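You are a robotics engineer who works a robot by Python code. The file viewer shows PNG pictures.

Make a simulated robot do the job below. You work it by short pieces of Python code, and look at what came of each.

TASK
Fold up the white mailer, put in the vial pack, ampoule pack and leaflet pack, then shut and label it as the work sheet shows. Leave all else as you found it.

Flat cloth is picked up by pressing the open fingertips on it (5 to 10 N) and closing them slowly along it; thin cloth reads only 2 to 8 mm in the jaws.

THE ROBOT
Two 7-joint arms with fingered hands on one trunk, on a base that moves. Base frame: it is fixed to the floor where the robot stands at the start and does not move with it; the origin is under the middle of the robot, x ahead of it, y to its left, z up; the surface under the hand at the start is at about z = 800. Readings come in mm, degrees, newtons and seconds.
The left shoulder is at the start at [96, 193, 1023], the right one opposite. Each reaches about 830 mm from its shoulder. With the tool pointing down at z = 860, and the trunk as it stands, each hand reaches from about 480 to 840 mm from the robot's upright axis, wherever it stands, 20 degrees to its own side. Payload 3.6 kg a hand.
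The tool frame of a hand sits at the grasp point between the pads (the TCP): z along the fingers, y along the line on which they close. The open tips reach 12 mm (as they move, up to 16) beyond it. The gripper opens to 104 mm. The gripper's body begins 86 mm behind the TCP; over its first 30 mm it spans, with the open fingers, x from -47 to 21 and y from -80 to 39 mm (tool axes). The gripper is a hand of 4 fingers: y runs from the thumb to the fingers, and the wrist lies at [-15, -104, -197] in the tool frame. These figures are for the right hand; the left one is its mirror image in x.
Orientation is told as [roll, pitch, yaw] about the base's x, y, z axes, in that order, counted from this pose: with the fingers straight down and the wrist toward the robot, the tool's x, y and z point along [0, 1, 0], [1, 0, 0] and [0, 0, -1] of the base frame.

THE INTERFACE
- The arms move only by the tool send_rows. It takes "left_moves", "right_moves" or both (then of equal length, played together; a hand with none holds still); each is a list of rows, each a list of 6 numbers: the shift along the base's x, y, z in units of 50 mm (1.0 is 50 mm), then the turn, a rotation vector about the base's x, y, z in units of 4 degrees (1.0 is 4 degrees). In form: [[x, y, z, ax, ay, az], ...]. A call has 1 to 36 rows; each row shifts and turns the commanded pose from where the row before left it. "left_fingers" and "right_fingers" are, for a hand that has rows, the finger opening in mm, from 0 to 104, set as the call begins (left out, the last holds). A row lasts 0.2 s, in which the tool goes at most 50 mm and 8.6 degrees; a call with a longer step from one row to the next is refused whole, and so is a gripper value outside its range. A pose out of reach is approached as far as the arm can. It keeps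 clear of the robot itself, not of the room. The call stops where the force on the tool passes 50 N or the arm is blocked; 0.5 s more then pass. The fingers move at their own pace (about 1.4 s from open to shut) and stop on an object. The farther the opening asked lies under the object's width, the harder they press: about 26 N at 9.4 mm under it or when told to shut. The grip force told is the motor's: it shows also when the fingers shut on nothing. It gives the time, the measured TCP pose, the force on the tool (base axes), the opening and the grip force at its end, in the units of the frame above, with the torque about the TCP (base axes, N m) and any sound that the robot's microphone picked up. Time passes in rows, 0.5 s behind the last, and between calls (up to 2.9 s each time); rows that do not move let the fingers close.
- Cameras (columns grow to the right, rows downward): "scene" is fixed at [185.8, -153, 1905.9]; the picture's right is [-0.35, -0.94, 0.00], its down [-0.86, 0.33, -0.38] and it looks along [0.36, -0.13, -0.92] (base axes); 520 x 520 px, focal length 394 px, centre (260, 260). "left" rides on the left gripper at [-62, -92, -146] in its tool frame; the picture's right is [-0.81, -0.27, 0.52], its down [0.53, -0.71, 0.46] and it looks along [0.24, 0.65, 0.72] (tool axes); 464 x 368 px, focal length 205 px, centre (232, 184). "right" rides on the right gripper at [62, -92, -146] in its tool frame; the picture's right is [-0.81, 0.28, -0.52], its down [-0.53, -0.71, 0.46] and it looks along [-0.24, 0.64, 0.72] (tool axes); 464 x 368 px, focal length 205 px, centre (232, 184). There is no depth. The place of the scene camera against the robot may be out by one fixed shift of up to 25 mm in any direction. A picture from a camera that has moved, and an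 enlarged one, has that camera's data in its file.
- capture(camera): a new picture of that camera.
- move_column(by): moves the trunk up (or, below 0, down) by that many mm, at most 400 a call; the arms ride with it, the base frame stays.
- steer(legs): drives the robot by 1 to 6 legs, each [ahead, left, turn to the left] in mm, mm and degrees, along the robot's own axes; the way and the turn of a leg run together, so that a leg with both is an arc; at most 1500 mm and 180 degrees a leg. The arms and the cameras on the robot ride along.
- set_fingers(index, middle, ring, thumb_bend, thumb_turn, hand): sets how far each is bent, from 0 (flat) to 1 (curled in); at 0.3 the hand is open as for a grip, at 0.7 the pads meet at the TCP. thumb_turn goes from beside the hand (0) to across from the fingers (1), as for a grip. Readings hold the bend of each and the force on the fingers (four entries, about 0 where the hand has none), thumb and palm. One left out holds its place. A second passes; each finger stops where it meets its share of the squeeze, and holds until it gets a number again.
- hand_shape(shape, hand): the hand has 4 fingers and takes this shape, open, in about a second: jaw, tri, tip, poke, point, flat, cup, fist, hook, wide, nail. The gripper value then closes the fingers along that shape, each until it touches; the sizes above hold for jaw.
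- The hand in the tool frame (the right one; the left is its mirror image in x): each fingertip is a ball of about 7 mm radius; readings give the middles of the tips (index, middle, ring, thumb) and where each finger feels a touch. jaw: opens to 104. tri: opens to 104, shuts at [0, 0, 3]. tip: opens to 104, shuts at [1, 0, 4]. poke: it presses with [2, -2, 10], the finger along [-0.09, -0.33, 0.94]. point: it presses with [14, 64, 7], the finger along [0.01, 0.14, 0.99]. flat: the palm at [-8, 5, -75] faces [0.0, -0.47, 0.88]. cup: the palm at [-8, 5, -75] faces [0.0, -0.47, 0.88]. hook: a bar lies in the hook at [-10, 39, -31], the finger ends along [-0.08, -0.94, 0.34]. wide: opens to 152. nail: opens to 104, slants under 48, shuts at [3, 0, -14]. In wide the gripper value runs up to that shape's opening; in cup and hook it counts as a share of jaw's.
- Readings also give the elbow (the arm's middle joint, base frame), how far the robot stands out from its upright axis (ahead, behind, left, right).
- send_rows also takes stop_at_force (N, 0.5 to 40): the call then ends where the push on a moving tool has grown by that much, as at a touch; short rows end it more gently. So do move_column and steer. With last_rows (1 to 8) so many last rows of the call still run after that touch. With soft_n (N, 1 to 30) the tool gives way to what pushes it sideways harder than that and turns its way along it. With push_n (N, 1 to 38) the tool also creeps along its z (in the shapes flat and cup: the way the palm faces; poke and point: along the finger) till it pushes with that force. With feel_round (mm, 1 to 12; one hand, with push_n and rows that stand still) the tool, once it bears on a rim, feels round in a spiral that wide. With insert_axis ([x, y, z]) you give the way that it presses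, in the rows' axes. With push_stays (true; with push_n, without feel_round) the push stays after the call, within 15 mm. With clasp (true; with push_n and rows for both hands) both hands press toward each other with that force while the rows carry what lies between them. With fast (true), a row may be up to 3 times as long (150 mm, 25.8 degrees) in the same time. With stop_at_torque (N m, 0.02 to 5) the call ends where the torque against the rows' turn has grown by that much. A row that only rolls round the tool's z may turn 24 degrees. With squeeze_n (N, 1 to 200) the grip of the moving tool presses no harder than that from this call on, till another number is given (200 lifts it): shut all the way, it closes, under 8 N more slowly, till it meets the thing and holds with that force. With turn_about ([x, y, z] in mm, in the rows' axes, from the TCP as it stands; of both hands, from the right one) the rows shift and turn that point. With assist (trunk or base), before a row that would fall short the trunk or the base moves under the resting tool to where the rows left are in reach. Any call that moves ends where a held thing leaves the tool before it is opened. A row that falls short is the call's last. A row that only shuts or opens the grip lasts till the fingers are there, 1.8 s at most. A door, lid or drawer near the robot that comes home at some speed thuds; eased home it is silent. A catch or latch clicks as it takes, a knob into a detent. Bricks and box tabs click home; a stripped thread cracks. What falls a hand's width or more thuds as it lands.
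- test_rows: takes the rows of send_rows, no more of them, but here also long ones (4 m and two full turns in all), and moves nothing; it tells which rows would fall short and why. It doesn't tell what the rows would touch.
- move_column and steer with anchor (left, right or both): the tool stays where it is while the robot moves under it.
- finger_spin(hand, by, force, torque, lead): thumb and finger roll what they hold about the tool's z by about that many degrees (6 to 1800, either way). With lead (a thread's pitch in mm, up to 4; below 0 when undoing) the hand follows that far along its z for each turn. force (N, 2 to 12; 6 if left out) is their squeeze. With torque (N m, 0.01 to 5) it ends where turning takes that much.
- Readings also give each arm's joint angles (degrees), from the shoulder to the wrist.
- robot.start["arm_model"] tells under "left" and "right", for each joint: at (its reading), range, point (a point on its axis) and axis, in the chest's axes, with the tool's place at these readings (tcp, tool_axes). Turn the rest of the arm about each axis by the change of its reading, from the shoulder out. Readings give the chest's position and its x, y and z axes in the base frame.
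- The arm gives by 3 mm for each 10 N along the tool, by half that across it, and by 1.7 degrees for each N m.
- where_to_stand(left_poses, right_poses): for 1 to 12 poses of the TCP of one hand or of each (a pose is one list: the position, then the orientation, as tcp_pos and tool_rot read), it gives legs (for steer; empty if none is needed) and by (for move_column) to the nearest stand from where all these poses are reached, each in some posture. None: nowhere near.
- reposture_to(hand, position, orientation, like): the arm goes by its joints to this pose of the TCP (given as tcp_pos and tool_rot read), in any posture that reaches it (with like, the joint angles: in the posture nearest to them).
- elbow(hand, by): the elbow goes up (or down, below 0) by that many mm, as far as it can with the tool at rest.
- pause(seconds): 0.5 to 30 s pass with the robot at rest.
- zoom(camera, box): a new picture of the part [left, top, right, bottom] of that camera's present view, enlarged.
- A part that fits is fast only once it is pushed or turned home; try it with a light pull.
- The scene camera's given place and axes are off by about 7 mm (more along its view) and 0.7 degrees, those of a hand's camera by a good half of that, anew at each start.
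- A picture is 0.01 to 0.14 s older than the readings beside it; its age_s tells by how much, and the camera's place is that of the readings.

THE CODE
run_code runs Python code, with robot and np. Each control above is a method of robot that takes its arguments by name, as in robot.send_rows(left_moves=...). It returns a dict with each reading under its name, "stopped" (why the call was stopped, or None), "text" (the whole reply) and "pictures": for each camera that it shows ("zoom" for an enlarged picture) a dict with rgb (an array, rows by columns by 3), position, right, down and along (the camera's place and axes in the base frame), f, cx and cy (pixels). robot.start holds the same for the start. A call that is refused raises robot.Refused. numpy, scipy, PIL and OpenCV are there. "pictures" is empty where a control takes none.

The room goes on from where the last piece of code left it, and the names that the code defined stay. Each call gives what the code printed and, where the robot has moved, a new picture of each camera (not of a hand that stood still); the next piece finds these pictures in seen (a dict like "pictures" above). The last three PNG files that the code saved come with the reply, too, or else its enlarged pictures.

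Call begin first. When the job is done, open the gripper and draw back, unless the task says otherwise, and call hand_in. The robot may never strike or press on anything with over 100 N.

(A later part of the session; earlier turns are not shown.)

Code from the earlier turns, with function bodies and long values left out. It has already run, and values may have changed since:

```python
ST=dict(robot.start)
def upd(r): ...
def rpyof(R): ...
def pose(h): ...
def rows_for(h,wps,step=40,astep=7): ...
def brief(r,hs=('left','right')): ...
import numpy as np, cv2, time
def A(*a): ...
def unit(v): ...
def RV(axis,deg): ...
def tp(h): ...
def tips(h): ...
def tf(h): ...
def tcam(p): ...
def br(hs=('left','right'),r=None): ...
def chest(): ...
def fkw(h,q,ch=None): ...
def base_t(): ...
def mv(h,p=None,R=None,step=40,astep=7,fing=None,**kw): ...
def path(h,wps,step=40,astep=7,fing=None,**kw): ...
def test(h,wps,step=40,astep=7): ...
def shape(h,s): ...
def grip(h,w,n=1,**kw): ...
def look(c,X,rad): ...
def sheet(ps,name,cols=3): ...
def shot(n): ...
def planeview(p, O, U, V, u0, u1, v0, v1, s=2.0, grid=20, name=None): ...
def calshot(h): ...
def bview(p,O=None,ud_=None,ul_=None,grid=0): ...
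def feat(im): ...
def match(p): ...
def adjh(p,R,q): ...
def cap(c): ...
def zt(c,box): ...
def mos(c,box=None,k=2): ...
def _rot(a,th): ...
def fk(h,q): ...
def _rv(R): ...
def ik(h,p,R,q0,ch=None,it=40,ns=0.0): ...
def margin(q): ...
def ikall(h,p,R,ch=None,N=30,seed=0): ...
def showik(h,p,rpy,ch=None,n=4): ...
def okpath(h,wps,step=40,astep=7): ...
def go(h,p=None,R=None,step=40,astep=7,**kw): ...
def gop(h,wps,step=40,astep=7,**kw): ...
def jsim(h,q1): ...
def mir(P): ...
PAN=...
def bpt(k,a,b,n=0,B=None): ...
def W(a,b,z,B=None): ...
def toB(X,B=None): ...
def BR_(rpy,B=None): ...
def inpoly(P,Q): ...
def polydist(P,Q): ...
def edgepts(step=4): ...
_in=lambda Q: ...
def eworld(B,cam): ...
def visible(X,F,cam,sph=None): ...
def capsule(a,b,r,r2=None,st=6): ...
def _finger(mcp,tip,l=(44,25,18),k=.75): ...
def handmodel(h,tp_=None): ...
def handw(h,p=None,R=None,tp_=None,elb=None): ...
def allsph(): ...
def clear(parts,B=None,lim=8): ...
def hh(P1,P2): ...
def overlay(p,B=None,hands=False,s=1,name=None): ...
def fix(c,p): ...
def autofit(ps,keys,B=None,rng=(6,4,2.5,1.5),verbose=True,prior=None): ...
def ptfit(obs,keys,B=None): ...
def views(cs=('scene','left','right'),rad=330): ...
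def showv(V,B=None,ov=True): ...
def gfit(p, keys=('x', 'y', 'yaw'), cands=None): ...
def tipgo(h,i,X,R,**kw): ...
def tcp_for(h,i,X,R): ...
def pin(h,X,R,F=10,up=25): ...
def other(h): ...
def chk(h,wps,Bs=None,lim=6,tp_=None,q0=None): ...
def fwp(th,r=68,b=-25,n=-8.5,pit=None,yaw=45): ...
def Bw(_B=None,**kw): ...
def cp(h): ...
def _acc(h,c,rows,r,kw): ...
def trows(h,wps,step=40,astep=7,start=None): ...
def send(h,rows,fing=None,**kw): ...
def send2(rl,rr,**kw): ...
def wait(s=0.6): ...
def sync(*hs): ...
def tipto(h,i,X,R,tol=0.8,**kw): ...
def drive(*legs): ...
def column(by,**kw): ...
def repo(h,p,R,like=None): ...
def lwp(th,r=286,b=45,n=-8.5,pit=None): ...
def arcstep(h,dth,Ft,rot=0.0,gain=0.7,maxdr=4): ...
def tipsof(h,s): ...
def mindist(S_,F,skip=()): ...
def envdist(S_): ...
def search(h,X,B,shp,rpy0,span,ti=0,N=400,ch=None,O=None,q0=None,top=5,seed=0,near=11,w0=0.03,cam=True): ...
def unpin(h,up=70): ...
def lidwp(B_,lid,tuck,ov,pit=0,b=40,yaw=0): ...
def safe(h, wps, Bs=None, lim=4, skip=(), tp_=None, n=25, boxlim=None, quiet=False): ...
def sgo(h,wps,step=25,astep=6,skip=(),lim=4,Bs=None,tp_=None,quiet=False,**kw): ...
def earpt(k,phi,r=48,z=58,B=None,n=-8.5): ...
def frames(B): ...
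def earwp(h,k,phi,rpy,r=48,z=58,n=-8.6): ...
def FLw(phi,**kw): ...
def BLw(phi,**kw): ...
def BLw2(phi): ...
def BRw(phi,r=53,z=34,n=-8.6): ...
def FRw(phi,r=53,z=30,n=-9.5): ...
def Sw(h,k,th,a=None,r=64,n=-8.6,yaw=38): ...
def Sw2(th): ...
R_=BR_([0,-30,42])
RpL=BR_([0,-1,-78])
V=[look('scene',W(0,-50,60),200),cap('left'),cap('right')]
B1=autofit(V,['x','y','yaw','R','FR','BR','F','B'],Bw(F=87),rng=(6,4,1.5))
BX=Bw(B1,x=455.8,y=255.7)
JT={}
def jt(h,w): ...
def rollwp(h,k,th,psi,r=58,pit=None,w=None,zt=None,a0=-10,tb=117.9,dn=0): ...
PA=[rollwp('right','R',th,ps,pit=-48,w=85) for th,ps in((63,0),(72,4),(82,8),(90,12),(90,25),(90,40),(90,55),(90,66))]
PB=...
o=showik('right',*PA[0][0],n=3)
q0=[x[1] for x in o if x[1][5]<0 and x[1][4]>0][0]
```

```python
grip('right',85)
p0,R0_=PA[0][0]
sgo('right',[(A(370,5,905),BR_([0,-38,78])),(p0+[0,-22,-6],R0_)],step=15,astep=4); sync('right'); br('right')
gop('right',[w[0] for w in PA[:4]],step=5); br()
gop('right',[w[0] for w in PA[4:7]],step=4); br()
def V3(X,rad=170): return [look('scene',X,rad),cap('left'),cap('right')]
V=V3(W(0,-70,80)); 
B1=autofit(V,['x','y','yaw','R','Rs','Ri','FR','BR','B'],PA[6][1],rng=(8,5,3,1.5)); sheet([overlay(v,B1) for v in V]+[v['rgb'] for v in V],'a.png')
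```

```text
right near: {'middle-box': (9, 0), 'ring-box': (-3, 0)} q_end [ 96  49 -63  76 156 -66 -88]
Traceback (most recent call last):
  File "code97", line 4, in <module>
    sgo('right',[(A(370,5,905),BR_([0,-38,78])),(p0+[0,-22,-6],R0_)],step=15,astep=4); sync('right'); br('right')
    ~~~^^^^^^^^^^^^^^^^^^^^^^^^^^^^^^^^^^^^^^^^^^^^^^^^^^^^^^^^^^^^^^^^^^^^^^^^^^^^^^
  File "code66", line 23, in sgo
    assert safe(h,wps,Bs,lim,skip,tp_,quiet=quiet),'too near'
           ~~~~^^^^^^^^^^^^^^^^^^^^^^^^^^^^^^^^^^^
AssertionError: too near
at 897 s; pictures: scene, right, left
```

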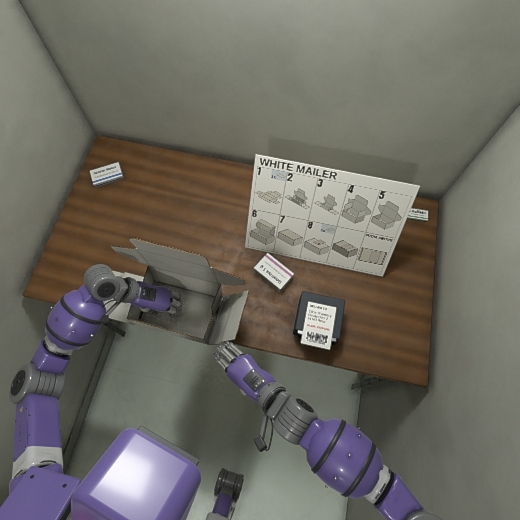

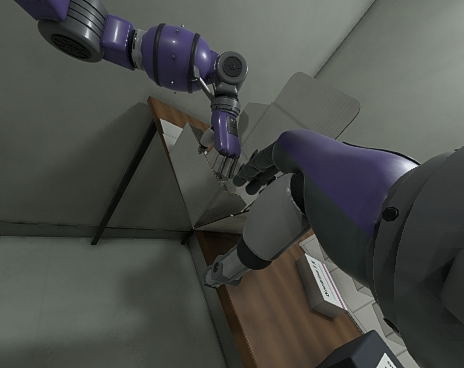

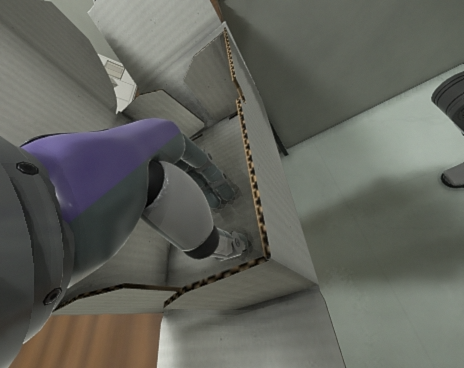

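```python
sgo('right',[(A(325,5,905),BR_([0,-32,68])),(A(385,0,900),BR_([0,-38,80]))],step=15,astep=4)
upd(robot.elbow(hand='right',by=-70)); sync('right'); br('right')
sgo('right',[(p0+[0,-22,-6],R0_)],step=15,astep=4); sync('right'); br('right')
assert okpath('right',[w[0] for w in PA+PB])
gop('right',[w[0] for w in PA[:4]],step=5); br()
gop('right',[w[0] for w in PA[4:7]],step=4); br()
def V3(X,rad=170): return [look('scene',X,rad),cap('left'),cap('right')]
V=V3(W(0,-70,80)); 
B1=autofit(V,['x','y','yaw','R','Rs','Ri','FR','BR','B'],PA[6][1],rng=(8,5,3,1.5)); sheet([overlay(v,B1) for v in V]+[v['rgb'] for v in V],'a.png')
```

```text
right near: {'ring-box': (9, 0)} q_end [106  67 -79 104 154 -43 -80]
t=901.9 stopped=None
  !stops so far: 1, the hardest at 51 N
 r p=[382.6   0.9 901.3] rpy=[  0.1 -38.   78.3] F=[-0.1  0.1  0.1] w=87.0 g=0.1 elb=[ 102. -337.  951.] ff=[0.1, 0.0, 0.1, 0.0, 0.1, 0.0] q=[ 80  62 -44 105 134 -51 -64]
right near: {} q_end [ 83  42 -38  76 137 -73 -77]
t=903.9 stopped=None
  !stops so far: 1, the hardest at 51 N
 r p=[439.6  14.1 894.5] rpy=[  0.3 -48.1  88.3] F=[-0.4  0.   0.2] w=87.0 g=0.0 elb=[ 169. -267.  919.] ff=[0.0, 0.1, 0.0, 0.1, 0.0, 0.0] q=[ 85  43 -42  76 139 -71 -79]
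t=909.2 stopped=None
  !right joints allow a turn about the tool's z of: [40.0, -120.0]
  !stops so far: 1, the hardest at 51 N
 l p=[444.3 297.8 815. ] rpy=[  0.5  -0.2 -79.5] F=[ 0.   1.1 18.1] w=36.2 g=0.1 elb=[181. 498. 919.] ff=[0.1, 0.0, 0.0, 0.1, 18.4, 0.0] q=[ 86  39 -35  86  86 -88 -49]
 r p=[444.7 114.3 921.1] rpy=[ -0.5 -48.3  88.9] F=[-0.2 -1.1 -0.9] w=84.7 g=0.1 elb=[ 202. -231.  920.] ff=[0.6, 0.0, 0.0, 0.0, 0.0, 0.0] q=[ 89  35 -47  82 133 -59 -70]
t=912.5 stopped=None
  !right joints allow a turn about the tool's z of: [40.0, -120.0]
  !stops so far: 1, the hardest at 51 N
 l p=[444.2 297.5 814.9] rpy=[  0.5  -0.3 -79.5] F=[-0.4  1.8 18.7] w=37.0 g=0.0 elb=[181. 498. 919.] ff=[0.0, 0.1, 0.1, 0.0, 18.4, 0.0] q=[ 86  39 -35  86  86 -88 -49]
 r p=[445.6 154.2 901.4] rpy=[ -0.5 -48.4  88.8] F=[ 0.  -3.3  1.2] w=86.8 g=0.1 elb=[ 209. -208.  906.] ff=[0.1, 1.8, 0.0, 0.0, 0.0, 0.1] q=[ 89  30 -50  81 131 -55 -72]
fit {'x': 455.7, 'y': 255.3, 'yaw': -1.7, 'R': 90.8, 'Rs': 45.0, 'Ri': 7.1, 'FR': 91.2, 'BR': 96.6, 'B': 80.2} n 720 med 0.33
at 912 s; pictures: scene, right, a.png
```

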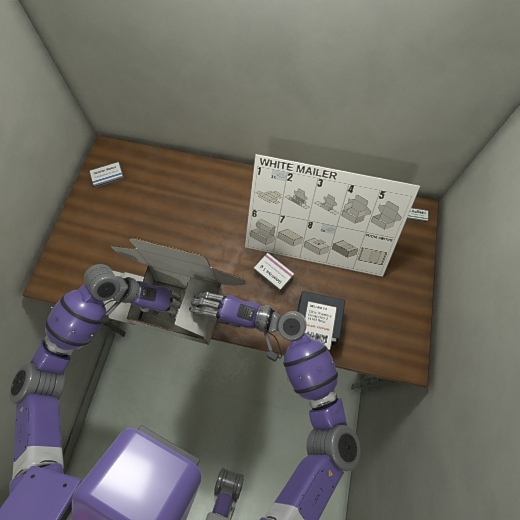

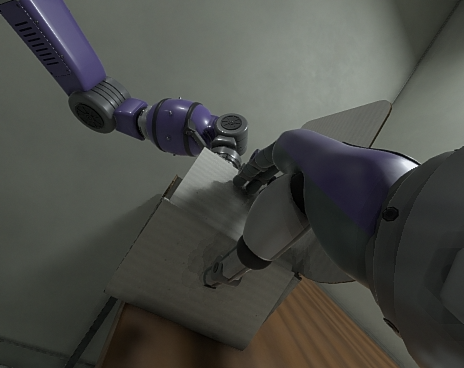

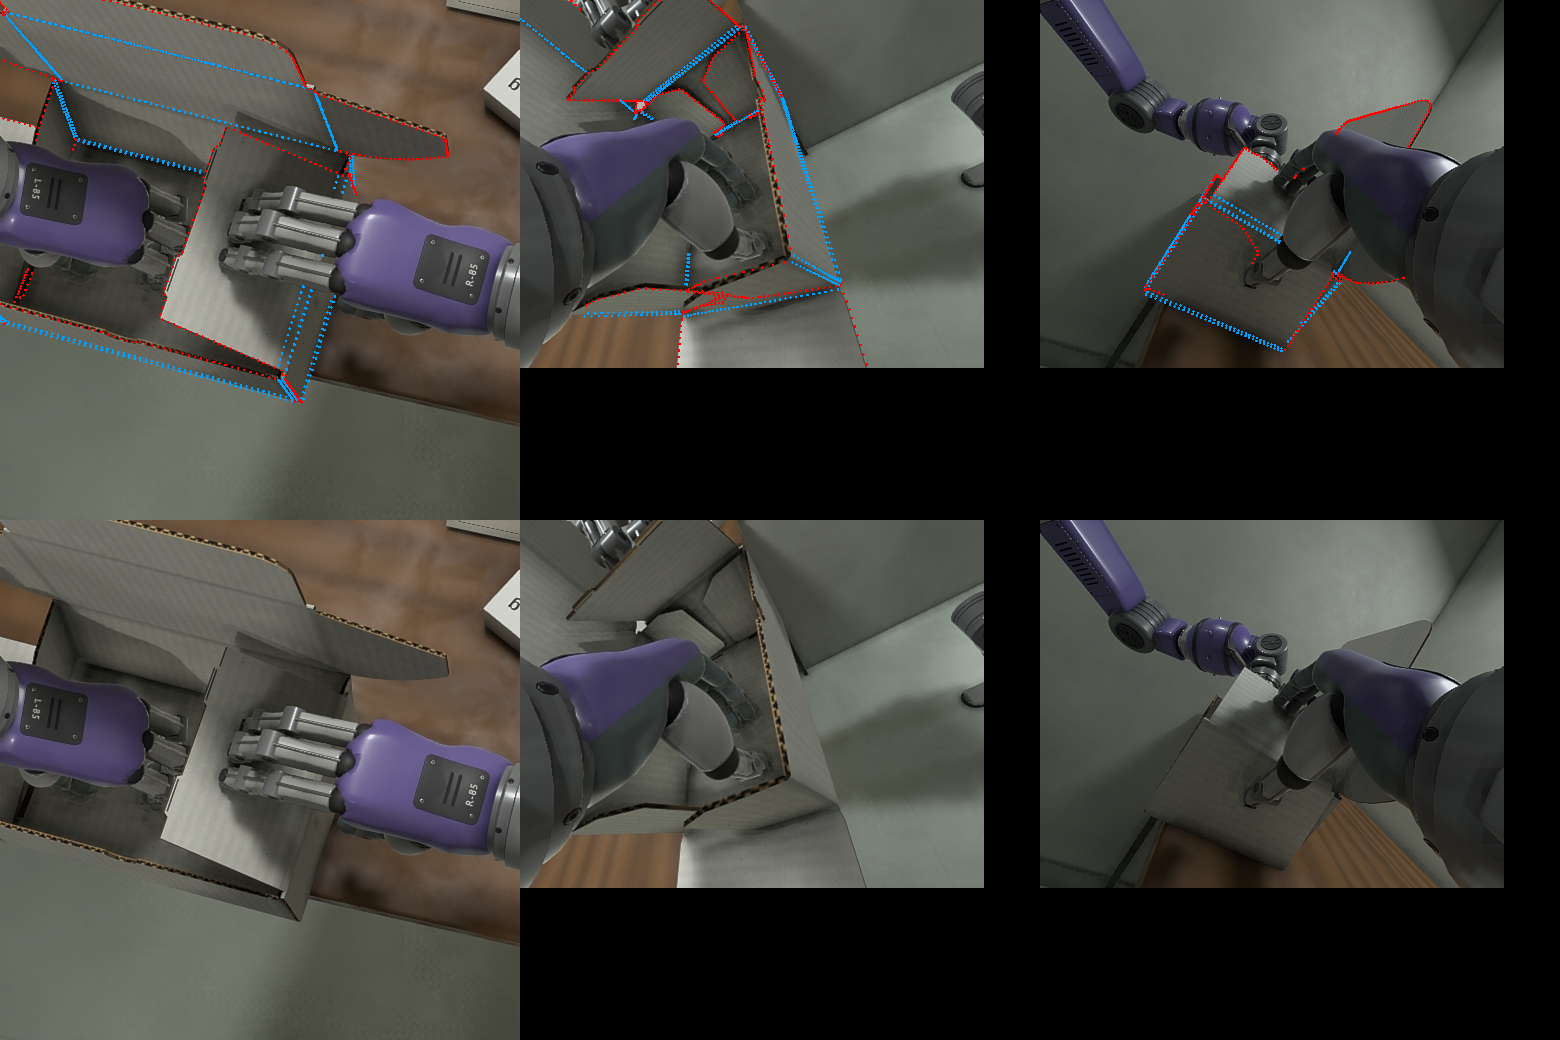

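```python
def rollstep(h,w_,**kw):
    r=path(h,[w_[0]],step=3,astep=2.5,fing=float(w_[2]),**kw); t=toB(tips(h))
    print('w %.0f/%.0f'%(w_[2],ST[h+'_gripper_width']),'F',tf(h).round(1),'ff',ST[h+'_finger forces'],'mid',t[1,1:],'thumb',t[3,1:],r['stopped'],[l for l in r['text'].split('\n') if 'sound' in l or 'click' in l]); return r
for w_ in [PA[7]]+PB[:5]:
    r=rollstep('right',w_)
    if r['stopped'] or max(ST['right_finger forces'])>12: break
V=V3(W(0,-70,80)); 
B1=autofit(V,['x','y','yaw','R','Rs','Ri','B','F'],w_[1],rng=(8,5,3,1.5)); sheet([overlay(v,B1) for v in V]+[v['rgb'] for v in V],'a.png')
```

```text
w 85/86 F [ 0.8 -1.2  1.7] ff [0.1, 1.6, 0.0, 0.1, 0.1, 0.0] mid [-58.1 124.8] thumb [-124.6   50.8] None []
w 78/68 F [ 0.5 -1.6  0.4] ff [0.5, 0.9, 0.0, 0.0, 0.5, 0.1] mid [-55.1 112. ] thumb [-116.6   58.4] None []
w 72/73 F [0.3 0.2 0.9] ff [0.2, 1.4, 0.1, 0.1, 0.1, 0.0] mid [-46.9 103.1] thumb [-121.9   57.8] None []
w 66/58 F [-0.3 -0.9  2.6] ff [1.2, 0.2, 0.1, 0.0, 1.1, 0.0] mid [-50.   88.3] thumb [-117.1   58.6] None []
w 59/59 F [ 0.9 -0.8  1.9] ff [1.6, 0.4, 0.6, 0.0, 0.0, 0.0] mid [-47.7  77.9] thumb [-119.8   56. ] None []
w 53/49 F [-1.3 -2.   3.6] ff [2.1, 0.5, 0.0, 0.1, 3.6, 0.0] mid [-53.7  66.6] thumb [-116.3   52.8] None []
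fit {'x': 455.6, 'y': 255.7, 'yaw': -1.2, 'R': 91.5, 'Rs': 55.6, 'Ri': 68.3, 'B': 80.4, 'F': 90.1} n 630 med 0.49
at 920 s; pictures: scene, right, a.png
```

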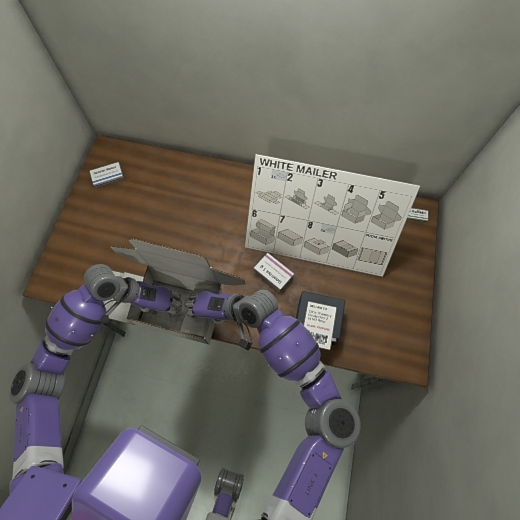

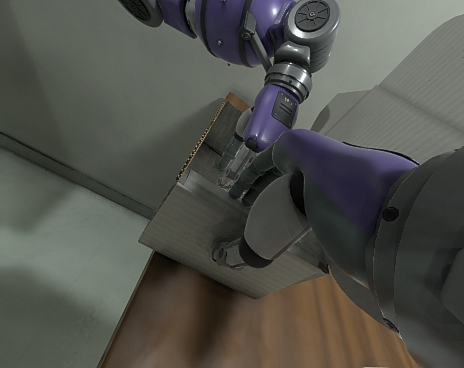

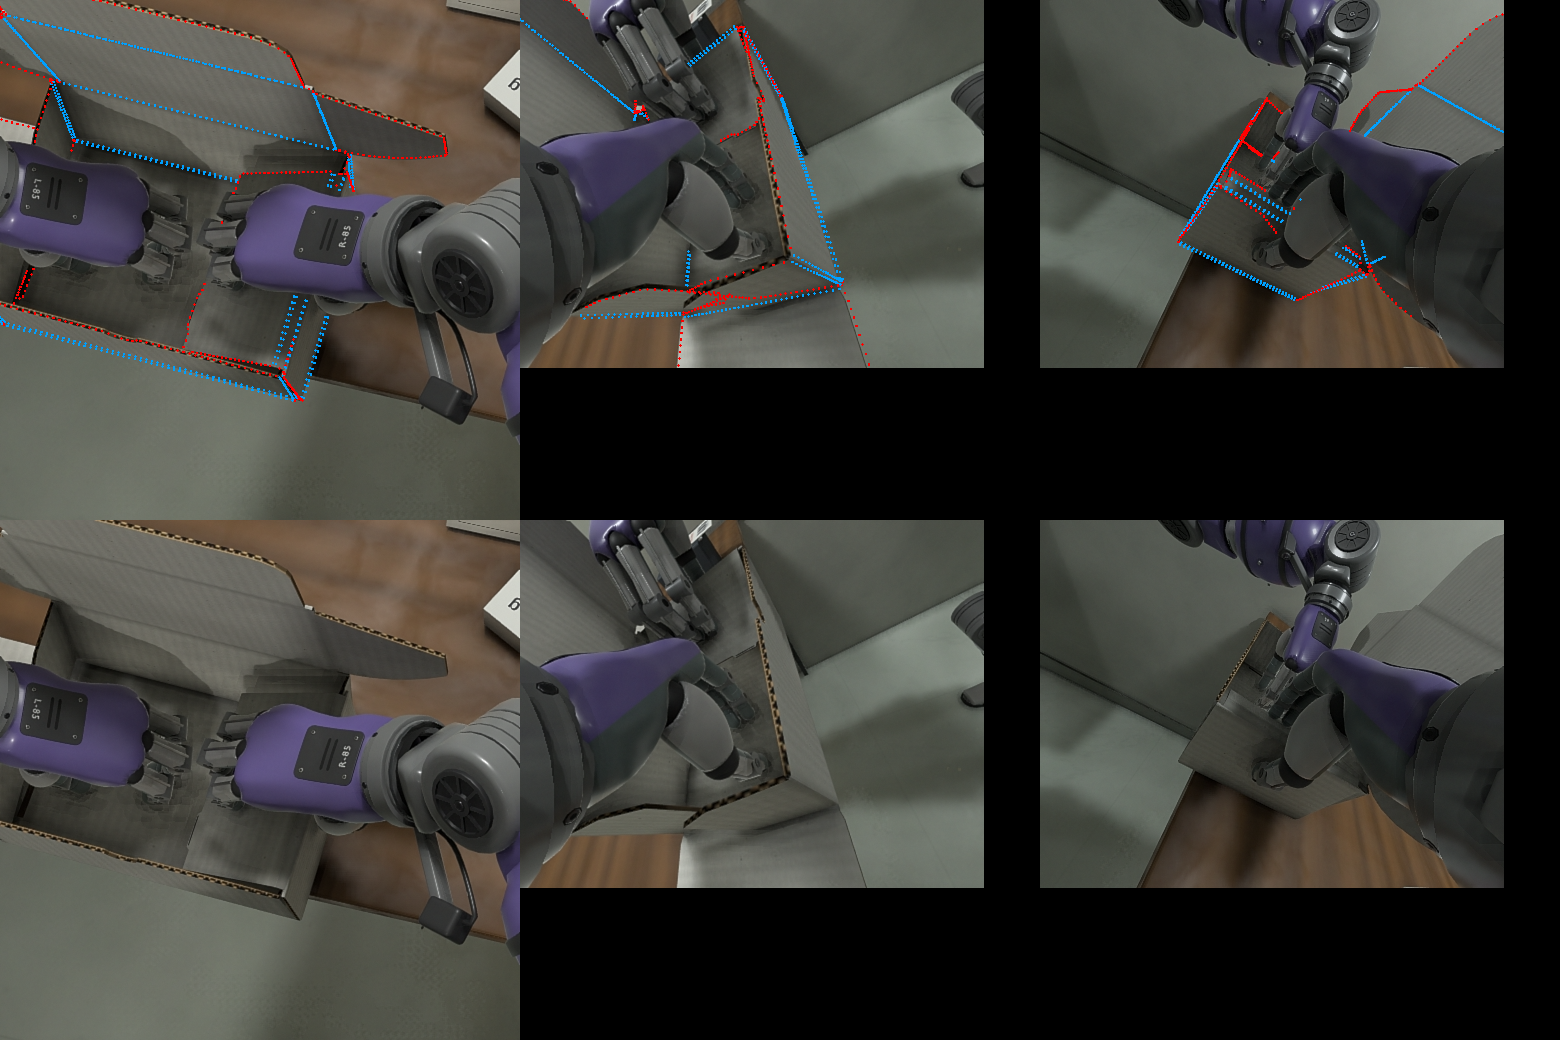

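```python
for w_ in PB[5:8]:
    r=rollstep('right',w_)
    if r['stopped'] or max(ST['right_finger forces'])>12: break
V=[look('scene',W(0,-85,50),110),zt('left',[110,0,300,150]),cap('right')]
B1=autofit(V,['R','Rs','Ri','B','F'],Bw(w_[1],Rs=79,Ri=79),rng=(6,4,3,1.5)); sheet([overlay(v,B1) for v in V]+[v['rgb'] for v in V],'a.png')
```

```text
w 45/44 F [ 0.3 -0.9  4.1] ff [1.8, 0.8, 0.1, 0.1, 2.2, 0.0] mid [-59.8  56.8] thumb [-116.4   49.5] None []
w 37/37 F [-1.7 -3.2  5.2] ff [4.7, 1.7, 0.0, 0.0, 9.7, 0.0] mid [-68.5  52.4] thumb [-115.    47.5] None []
w 29/32 F [-0.  -0.5  9.6] ff [7.8, 3.4, 0.8, 0.1, 12.0, 0.0] mid [-71.8  48.9] thumb [-115.    46.7] None []
fit {'R': 92.1, 'Rs': 59.5, 'Ri': 92.1, 'B': 80.9, 'F': 91.1} n 412 med 0.46
at 923 s; pictures: scene, right, a.png
```

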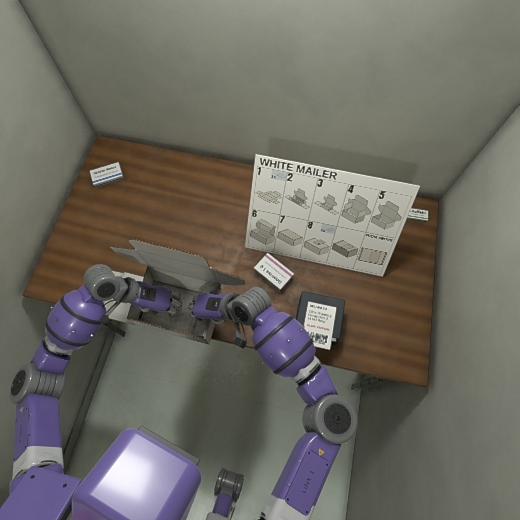

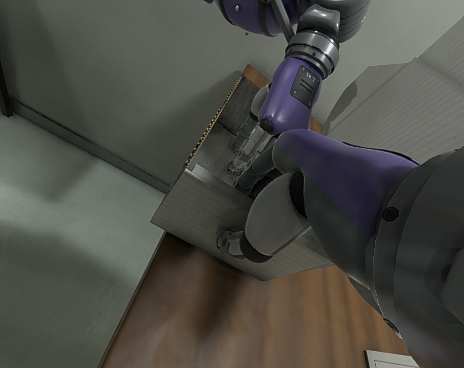

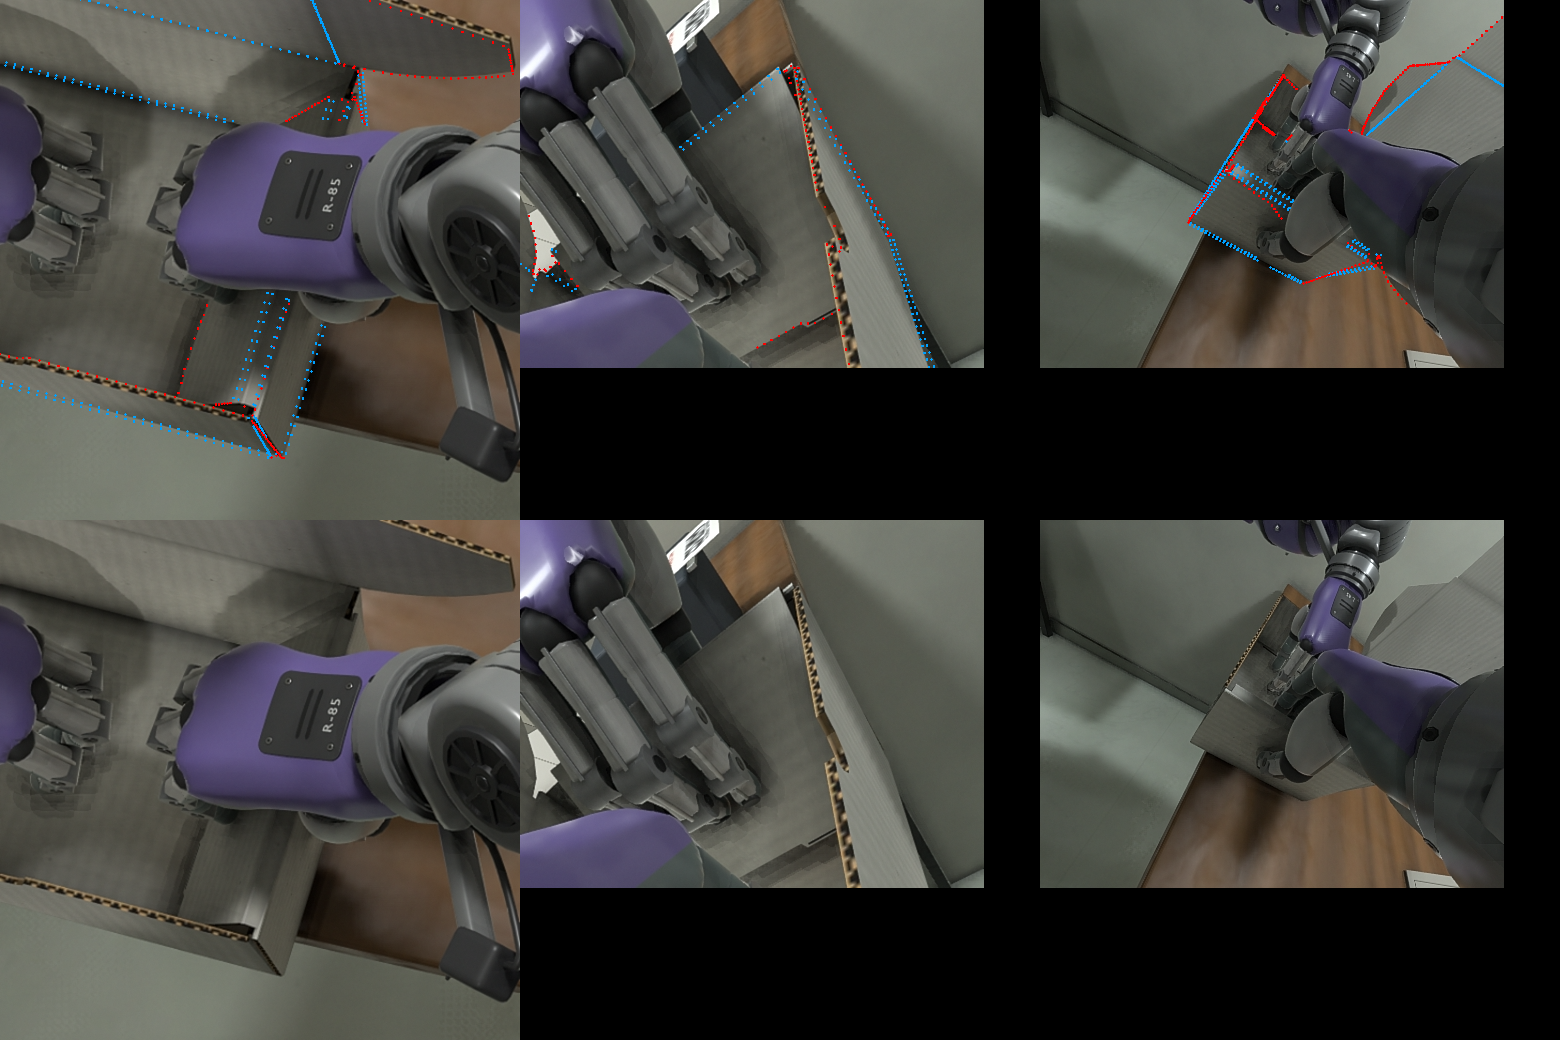

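```python
import inspect
BX.update(B1)
V=V3(W(0,-100,50),130); showv(V,BX); br('right'); br('left'); print(toB(tips('right')))
```

```text
t=923.4 stopped=None
  !right joints allow a turn about the tool's z of: [200.0, -60.0]
  !stops so far: 1, the hardest at 51 N
 r p=[445.4 161.  852.3] rpy=[-0.3 -4.4 88.1] F=[-0.  -0.5  9.6] w=31.5 g=11.6 elb=[ 265. -174. 1009.] ff=[7.8, 3.4, 0.8, 0.1, 12.0, 0.0] q=[115  24 -77  80 104 -63 -39]
t=923.4 stopped=None
  !right joints allow a turn about the tool's z of: [200.0, -60.0]
  !stops so far: 1, the hardest at 51 N
 l p=[443.9 297.7 814.7] rpy=[  0.5  -0.3 -79.5] F=[ 0.3 -0.4 17.2] w=37.5 g=0.0 elb=[185. 500. 918.] ff=[0.0, 0.0, 0.1, 0.1, 16.8, 0.1] q=[ 86  39 -35  86  86 -88 -49]
[[ -13.5  -71.8   47. ]
 [   3.7  -71.8   48.9]
 [  19.6  -72.2   52.6]
 [  -7.5 -115.    46.7]]
at 923 s; pictures: v0.png, v1.png, v2.png
```

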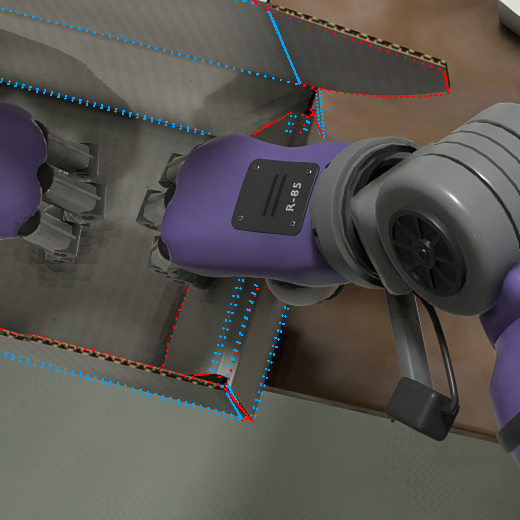

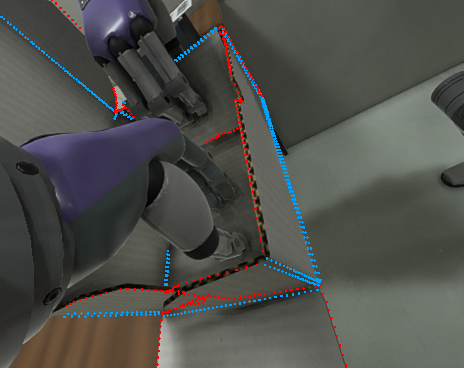

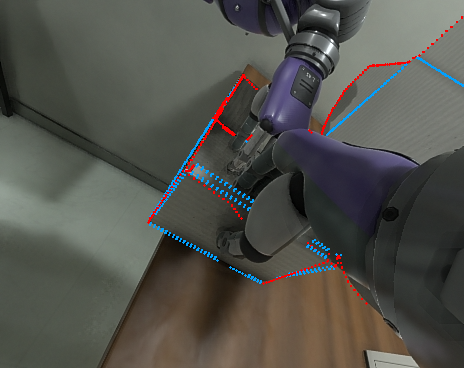

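```python
r=rollstep('right',PB[8]); print(r['text'][:1500])
```

```text
w 20/28 F [ 1.   3.  12.3] ff [15.7, 8.1, 2.1, 0.1, 20.7, 0.0] mid [-75.3  47.2] thumb [-114.8   46.2] None []
clock: 924.3
left_tcp_pos: [534.8, 3.6, 814.8]
left_tool_rot: [0.6, -0.3, -113.0]
left_contact_force: [1.7, 1.3, 17.8]
left_still pressing with: 18
left_torque: [0.49, -0.14, 0.0]
left_gripper_width: 37.3
left_grip_force: 0.1
left_shape: jaw
left_bend: [0.57, 0.56, 0.56, 0.56, 1.0]
left_finger forces: [0.0, 0.0, 0.0, 0.0, 17.8, 0.1]
left_fingertips: [[-6.1, 25.9, 2.9], [10.9, 24.4, 4.2], [28.1, 25.9, 0.0], [0.3, -25.6, 2.8]]
left_touch: [-, -, -, [-4.1, -28.8, 12.4]]
left_joint angles: [86.2, 39.3, -35.2, 86.0, 85.6, -87.8, -48.8]
left_elbow: [428.4, 316.4, 917.7]
right_tcp_pos: [458.1, -114.3, 851.1]
right_tool_rot: [-0.7, -2.9, 54.9]
right_contact_force: [2.5, 2.0, 12.3]
right_torque: [0.17, -0.09, 0.04]
right_gripper_width: 28.1
right_grip_force: 24.5
right_shape: jaw
right_bend: [0.59, 0.59, 0.6, 0.6, 1.0]
right_finger forces: [15.7, 8.1, 2.1, 0.1, 20.7, 0.0]
right_fingertips: [[6.4, 22.2, 3.7], [-11.2, 23.0, 3.3], [-27.4, 20.9, -0.2], [0.5, -16.5, 2.2]]
right_touch: [[6.5, 17.7, 4.9], [-11.8, 18.8, 6.9], [-26.9, 17.4, 2.4], [0.4, -11.7, 2.2]]
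right_joint angles: [115.4, 24.1, -77.7, 79.6, 103.3, -63.8, -38.8]
right_elbow: [126.7, -288.0, 1013.5]
right joints allow a turn about the tool's z of: [200.0, -60.0]
trunk travel left (down, up): [-286.0, 250.0]
robot x, y, heading: [-30.4, 168.5, -33.4]
stands out: [625.0, 288.0, 455.0, 366.0]
chest position: [27.4, 127.7, 1069.4]
chest axes: [[0.6843, -0.4529, -0.5715], [0.552, 0.8338, 0.0001], [0.4765, -0.3155, 0.8206]]
stops
at 924 s; pictures: scene, right
```

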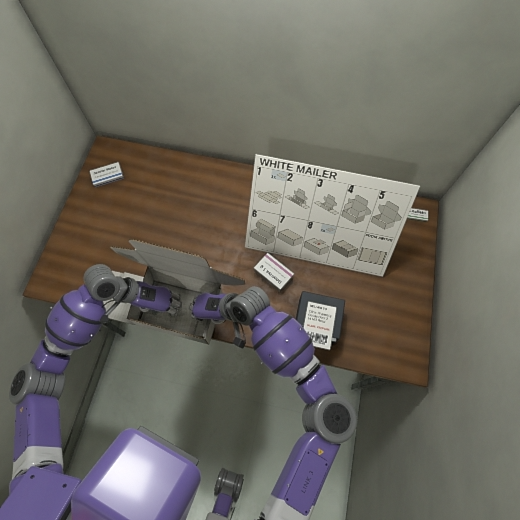

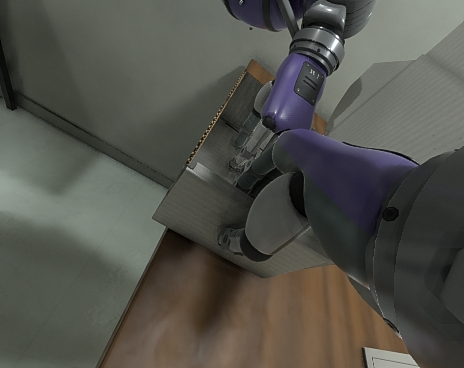

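```python
ims=[look('scene',W(0,-95,60),110),look('left',W(-50,-90,50),70),look('left',W(60,-100,80),60),look('right',W(-60,-105,70),60),look('scene',W(65,-105,85),45),look('scene',W(-65,-105,85),45)]
sheet(ims,'s.png',3)
r=rollstep('right',PB[7])
print(PAN)
```

```text
w 29/32 F [-0.5 -0.1  5.2] ff [3.9, 1.8, 0.1, 0.1, 4.7, 0.0] mid [-72.   46.4] thumb [-116.4   44.2] None []
{'base': (None, None, None, [(69.5, 109), (-69.5, 109), (-69.5, -109), (69.5, -109)]), 'F': ('base', (-69.5, 0), (-1, 0), [(-69.5, 105.5), (-157, 105.5), (-157, 11), (-150, 8), (-146.5, 0), (-150, -8), (-157, -11), (-157, -105.5), (-69.5, -105.5)]), 'B': ('base', (69.5, 0), (1, 0), [(69.5, 105.5), (158, 105.5), (158, -105.5), (69.5, -105.5)]), 'FL': ('F', (0, 105.5), (0, 1), [(-72, 105.5), (-72, 166), (-76, 170.5), (-139.5, 170.5), (-152.5, 145), (-155.5, 105.5)]), 'FR': ('F', (0, -105.5), (0, -1), [(-155.5, -105.5), (-152.5, -145), (-139.5, -170.5), (-76, -170.5), (-72, -166), (-72, -105.5)]), 'BL': ('B', (0, 105.5), (0, 1), [(72, 105.5), (72, 166), (76, 170.5), (139.5, 170.5), (152.5, 145), (155.5, 105.5)]), 'BR': ('B', (0, -105.5), (0, -1), [(155.5, -105.5), (152.5, -145), (139.5, -170.5), (76, -170.5), (72, -166), (72, -105.5)]), 'L': ('base', (0, 109), (0, 1), [(69.5, 109), (70.5, 114), (70.5, 197.5), (-70.5, 197.5), (-70.5, 114), (-69.5, 109)]), 'Ls': ('L', (0, 197.5), (0, 1), [(66.5, 197.5), (66.5, 204), (-66.5, 204), (-66.5, 197.5)]), 'Li': ('Ls', (0, 204), (0, 1), [(66.5, 204), (63.5, 290), (50, 290), (48, 293), (25, 293), (23.5, 290), (-23.5, 290), (-25, 293), (-48, 293), (-50, 290), (-63.5, 290), (-66.5, 204)]), 'R': ('base', (0, -109), (0, -1), [(-69.5, -109), (-70.5, -114), (-70.5, -197.5), (70.5, -197.5), (70.5, -114), (69.5, -109)]), 'Rs': ('R', (0, -197.5), (0, -1), [(-66.5, -197.5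), (-66.5, -204), (66.5, -204), (66.5, -197.5)]), 'Ri': ('Rs', (0, -204), (0, -1), [(-66.5, -204), (-63.5, -290), (-50, -290), (-48, -293), (-25, -293), (-23.5, -290), (23.5, -290), (25, -293), (48, -293), (50, -290), (63.5, -290), (66.5, -204)]), 'lid': ('B', (158, 0), (1, 0), [(158, 97.5), (293, 98), (293, -98), (158, -97.5)]), 'WL': ('lid', (0, 97.5), (0, 1), [(286, 97.5), (258.5, 176.5), (217, 176.5), (200, 163), (186, 150), (175, 137), (166, 123), (162, 111), (160.5, 97.5)]), 'WR': ('lid', (0, -97.5), (0, -1), [(160.5, -97.5), (162, -111), (166, -123), (175, -137), (186, -150), (200, -163), (217, -176.5), (258.5, -176.5), (286, -97.5)]), 'tuck': ('lid', (293, 0), (1, 0), [(293, 93), (351, 93), (362, 90), (370, 82), (373, 71), (373, -71), (370, -82), (362, -90), (351, -93), (293, -93)])}
at 925 s; pictures: scene, s.png
```

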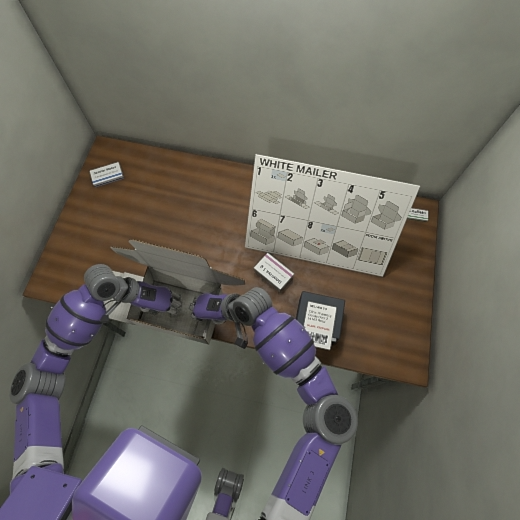

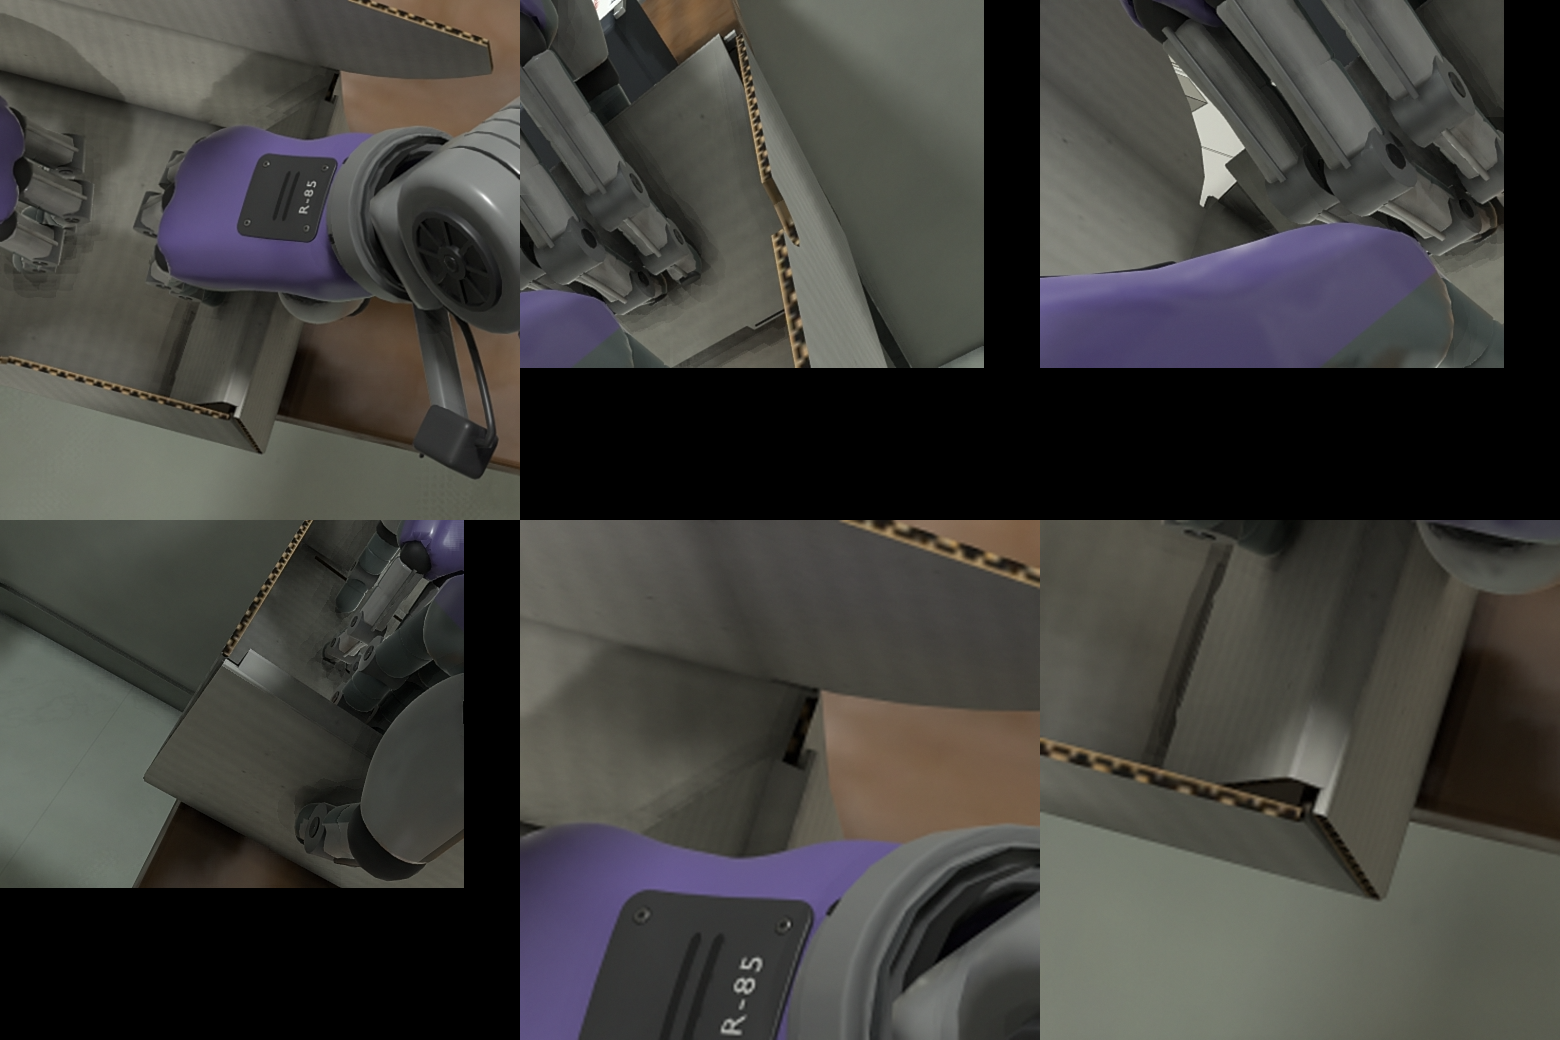

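```python
h='left'
def blpinch(Bang,out=48,hh_=58,tilt=22,BLa=94):
    B=Bw(B=Bang,BL=BLa); X=bpt('BL',69.5+hh_,105.5+out,0,B)
    R=RV(BR_([0,0,0])@A(1,0,0),0)@BR_([0,0,-90+(BLa-90)])
    yb=W(0,1,0)-W(0,0,0)
    R=RV(yb,-(tilt+(Bang-81)))@R
    return (X,R),B
for Bang in (81,90):
    w_,B=blpinch(Bang); print(toB(w_[0]),rpyof(w_[1]),w_[1].round(2))
    chk(h,[w_],[B],tp_=jt(h,36))
print(toB(tp(h)[0]),rpyof(tp(h)[1]))
print(bpt('BL',69.5+58,105.5+48,0,Bw(BL=90))-bpt('BL',69.5+58,105.5,0,Bw(BL=90)),bpt('BL',69.5+58,105.5+48,0,Bw(BL=94))-bpt('BL',69.5+58,105.5,0,Bw(BL=94)))
```

```text
[ 31.3 102.4  65. ] [ 22.   -1.5 -88. ] [[ 0.9  0.   0.4]
 [ 0.  -1.  -0. ]
 [ 0.4  0.  -0.9]]
0 err0 [ 88  45 -30  85  88 -83 -71] elb [167. 526. 939.] {} (95, 'index', 'ring')
[ 21.6 102.4  58.2] [ 30.9  -2.1 -88.2] [[ 0.9  0.   0.5]
 [ 0.  -1.  -0. ]
 [ 0.5  0.  -0.9]]
0 err0 [ 78  50 -26  96  87 -73 -74] elb [133. 545. 924.] {} (93, 'index', 'index')
[-12.9  41.6  13. ] [  0.5  -0.2 -79.5]
[-47.4   1.4   7.6] [-47.4  -2.    7.6]
at 925 s; pictures: none, as the robot has not moved
```

```python
unpin('left',25)
w0,B0=blpinch(81)
R0=w0[1]
wps=[(W(-10,55,112),tp('left')[1]),(w0[0]-R0[:,2]*52,R0),w0]
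print(safe('left',wps,skip=('index-box','middle-box','ring-box','thumb-box')))
V=V3(W(0,0,50),200); showv(V,BX); br('right')
```

```text
left near: {'thumb-box': (4, 0), 'wrist-box': (-8, 0), 'fore-box': (2, 0)} q_end [121  59 -86  86 117 -57 -77]
False
t=927.1 stopped=None
  !stops so far: 1, the hardest at 51 N
 r p=[445.7 158.6 848.7] rpy=[-0.1 -4.6 88.5] F=[-2.1 -0.6  6. ] w=30.6 g=3.6 elb=[ 263. -173. 1008.] ff=[3.6, 0.8, 0.0, 0.1, 2.7, 0.1] q=[114  24 -77  79 104 -63 -40]
at 927 s; pictures: scene, left, v0.png, v1.png, v2.png
```

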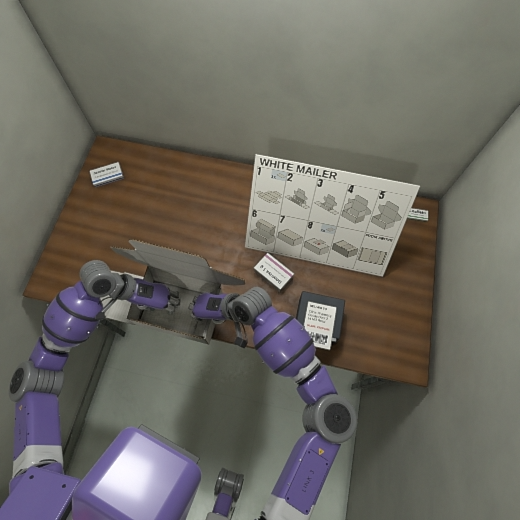

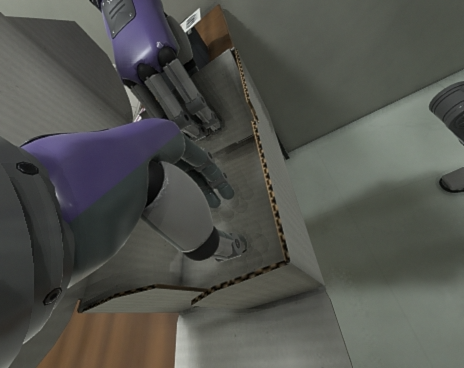

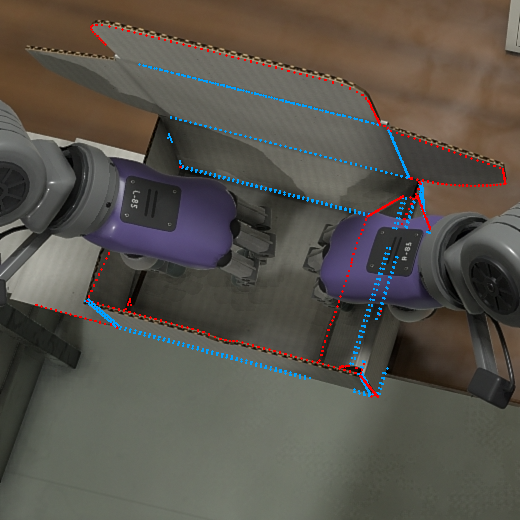

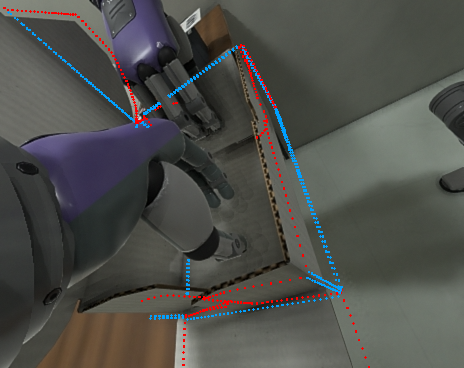

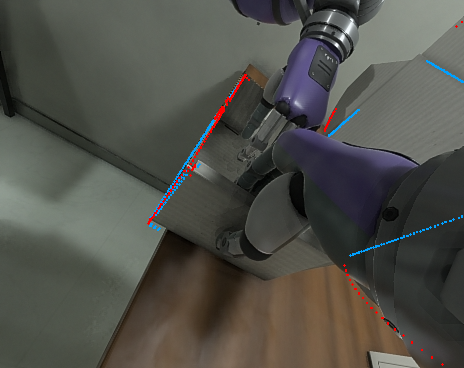

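```python
B2=autofit(V,['x','y','z','yaw','roll','pitch','B','lid','F'],BX,rng=(12,9,6,4,2.5,1.5))
B2=autofit(V,['x','y','z','yaw','roll','pitch','B','lid','F','R','Ri','Rs','BL','FL','L'],B2,rng=(4,2.5,1.5))
showv(V,B2)
```

```text
fit {'x': 455.5, 'y': 251.4, 'z': 804.8, 'yaw': -1.6, 'roll': -1.0, 'pitch': -0.4, 'B': 80.8, 'lid': 12.2, 'F': 90.1} n 424 med 0.33
fit {'x': 455.4, 'y': 249.7, 'z': 805.0, 'yaw': -1.8, 'roll': -1.4, 'pitch': -0.1, 'B': 80.8, 'lid': 12.7, 'F': 89.9, 'R': 93.0, 'Ri': 90.3, 'Rs': 60.6, 'BL': 94.7, 'FL': 88.7, 'L': -8.5} n 454 med 0.33
at 927 s; pictures: v0.png, v1.png, v2.png
```

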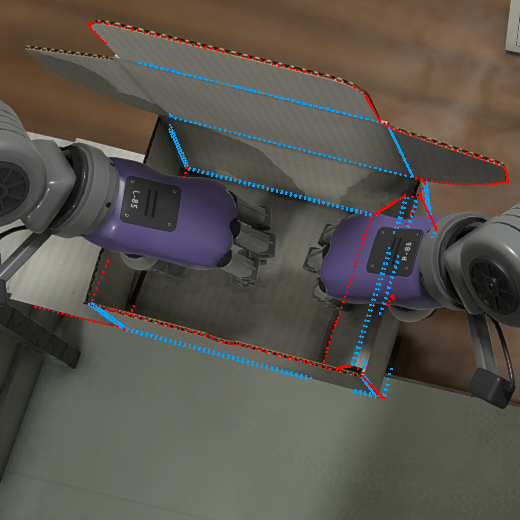

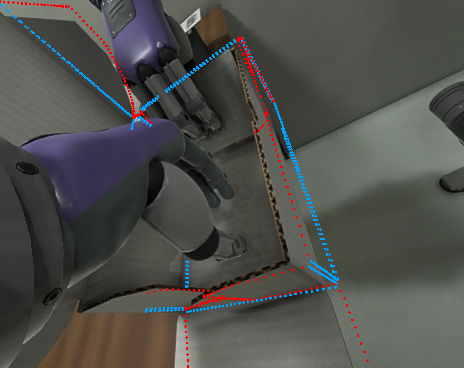

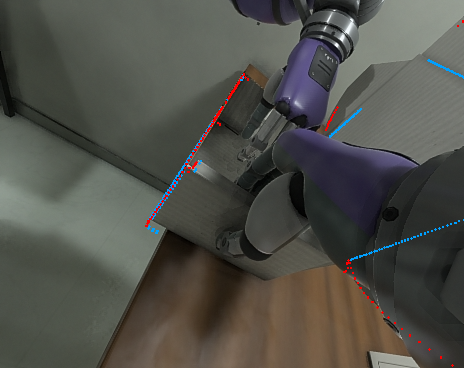

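```python
print(V[1]['position'],V[1].get('age_s'))
wait(0.6); br('left'); print(toB(tips('left')))
V=V3(W(0,0,50),200); print(V[1]['position'])
showv(V,BX)
```

```text
[372.2 379.8 977.6] 0.033
t=927.7 stopped=None
  !stops so far: 1, the hardest at 51 N
 l p=[445.4 297.9 835.1] rpy=[  0.1  -0.9 -79.5] F=[0.3 0.5 0.5] w=37.7 g=0.0 elb=[188. 500. 925.] ff=[0.1, 0.1, 0.0, 0.0, 0.0, 0.0] q=[ 88  39 -34  86  87 -90 -47]
[[-38.   39.9  28.8]
 [-32.4  24.6  34.2]
 [-30.2  10.5  44.8]
 [ 13.6  46.4  29.4]]
[372.3 379.6 977.5]
at 928 s; pictures: scene, v0.png, v1.png, v2.png
```

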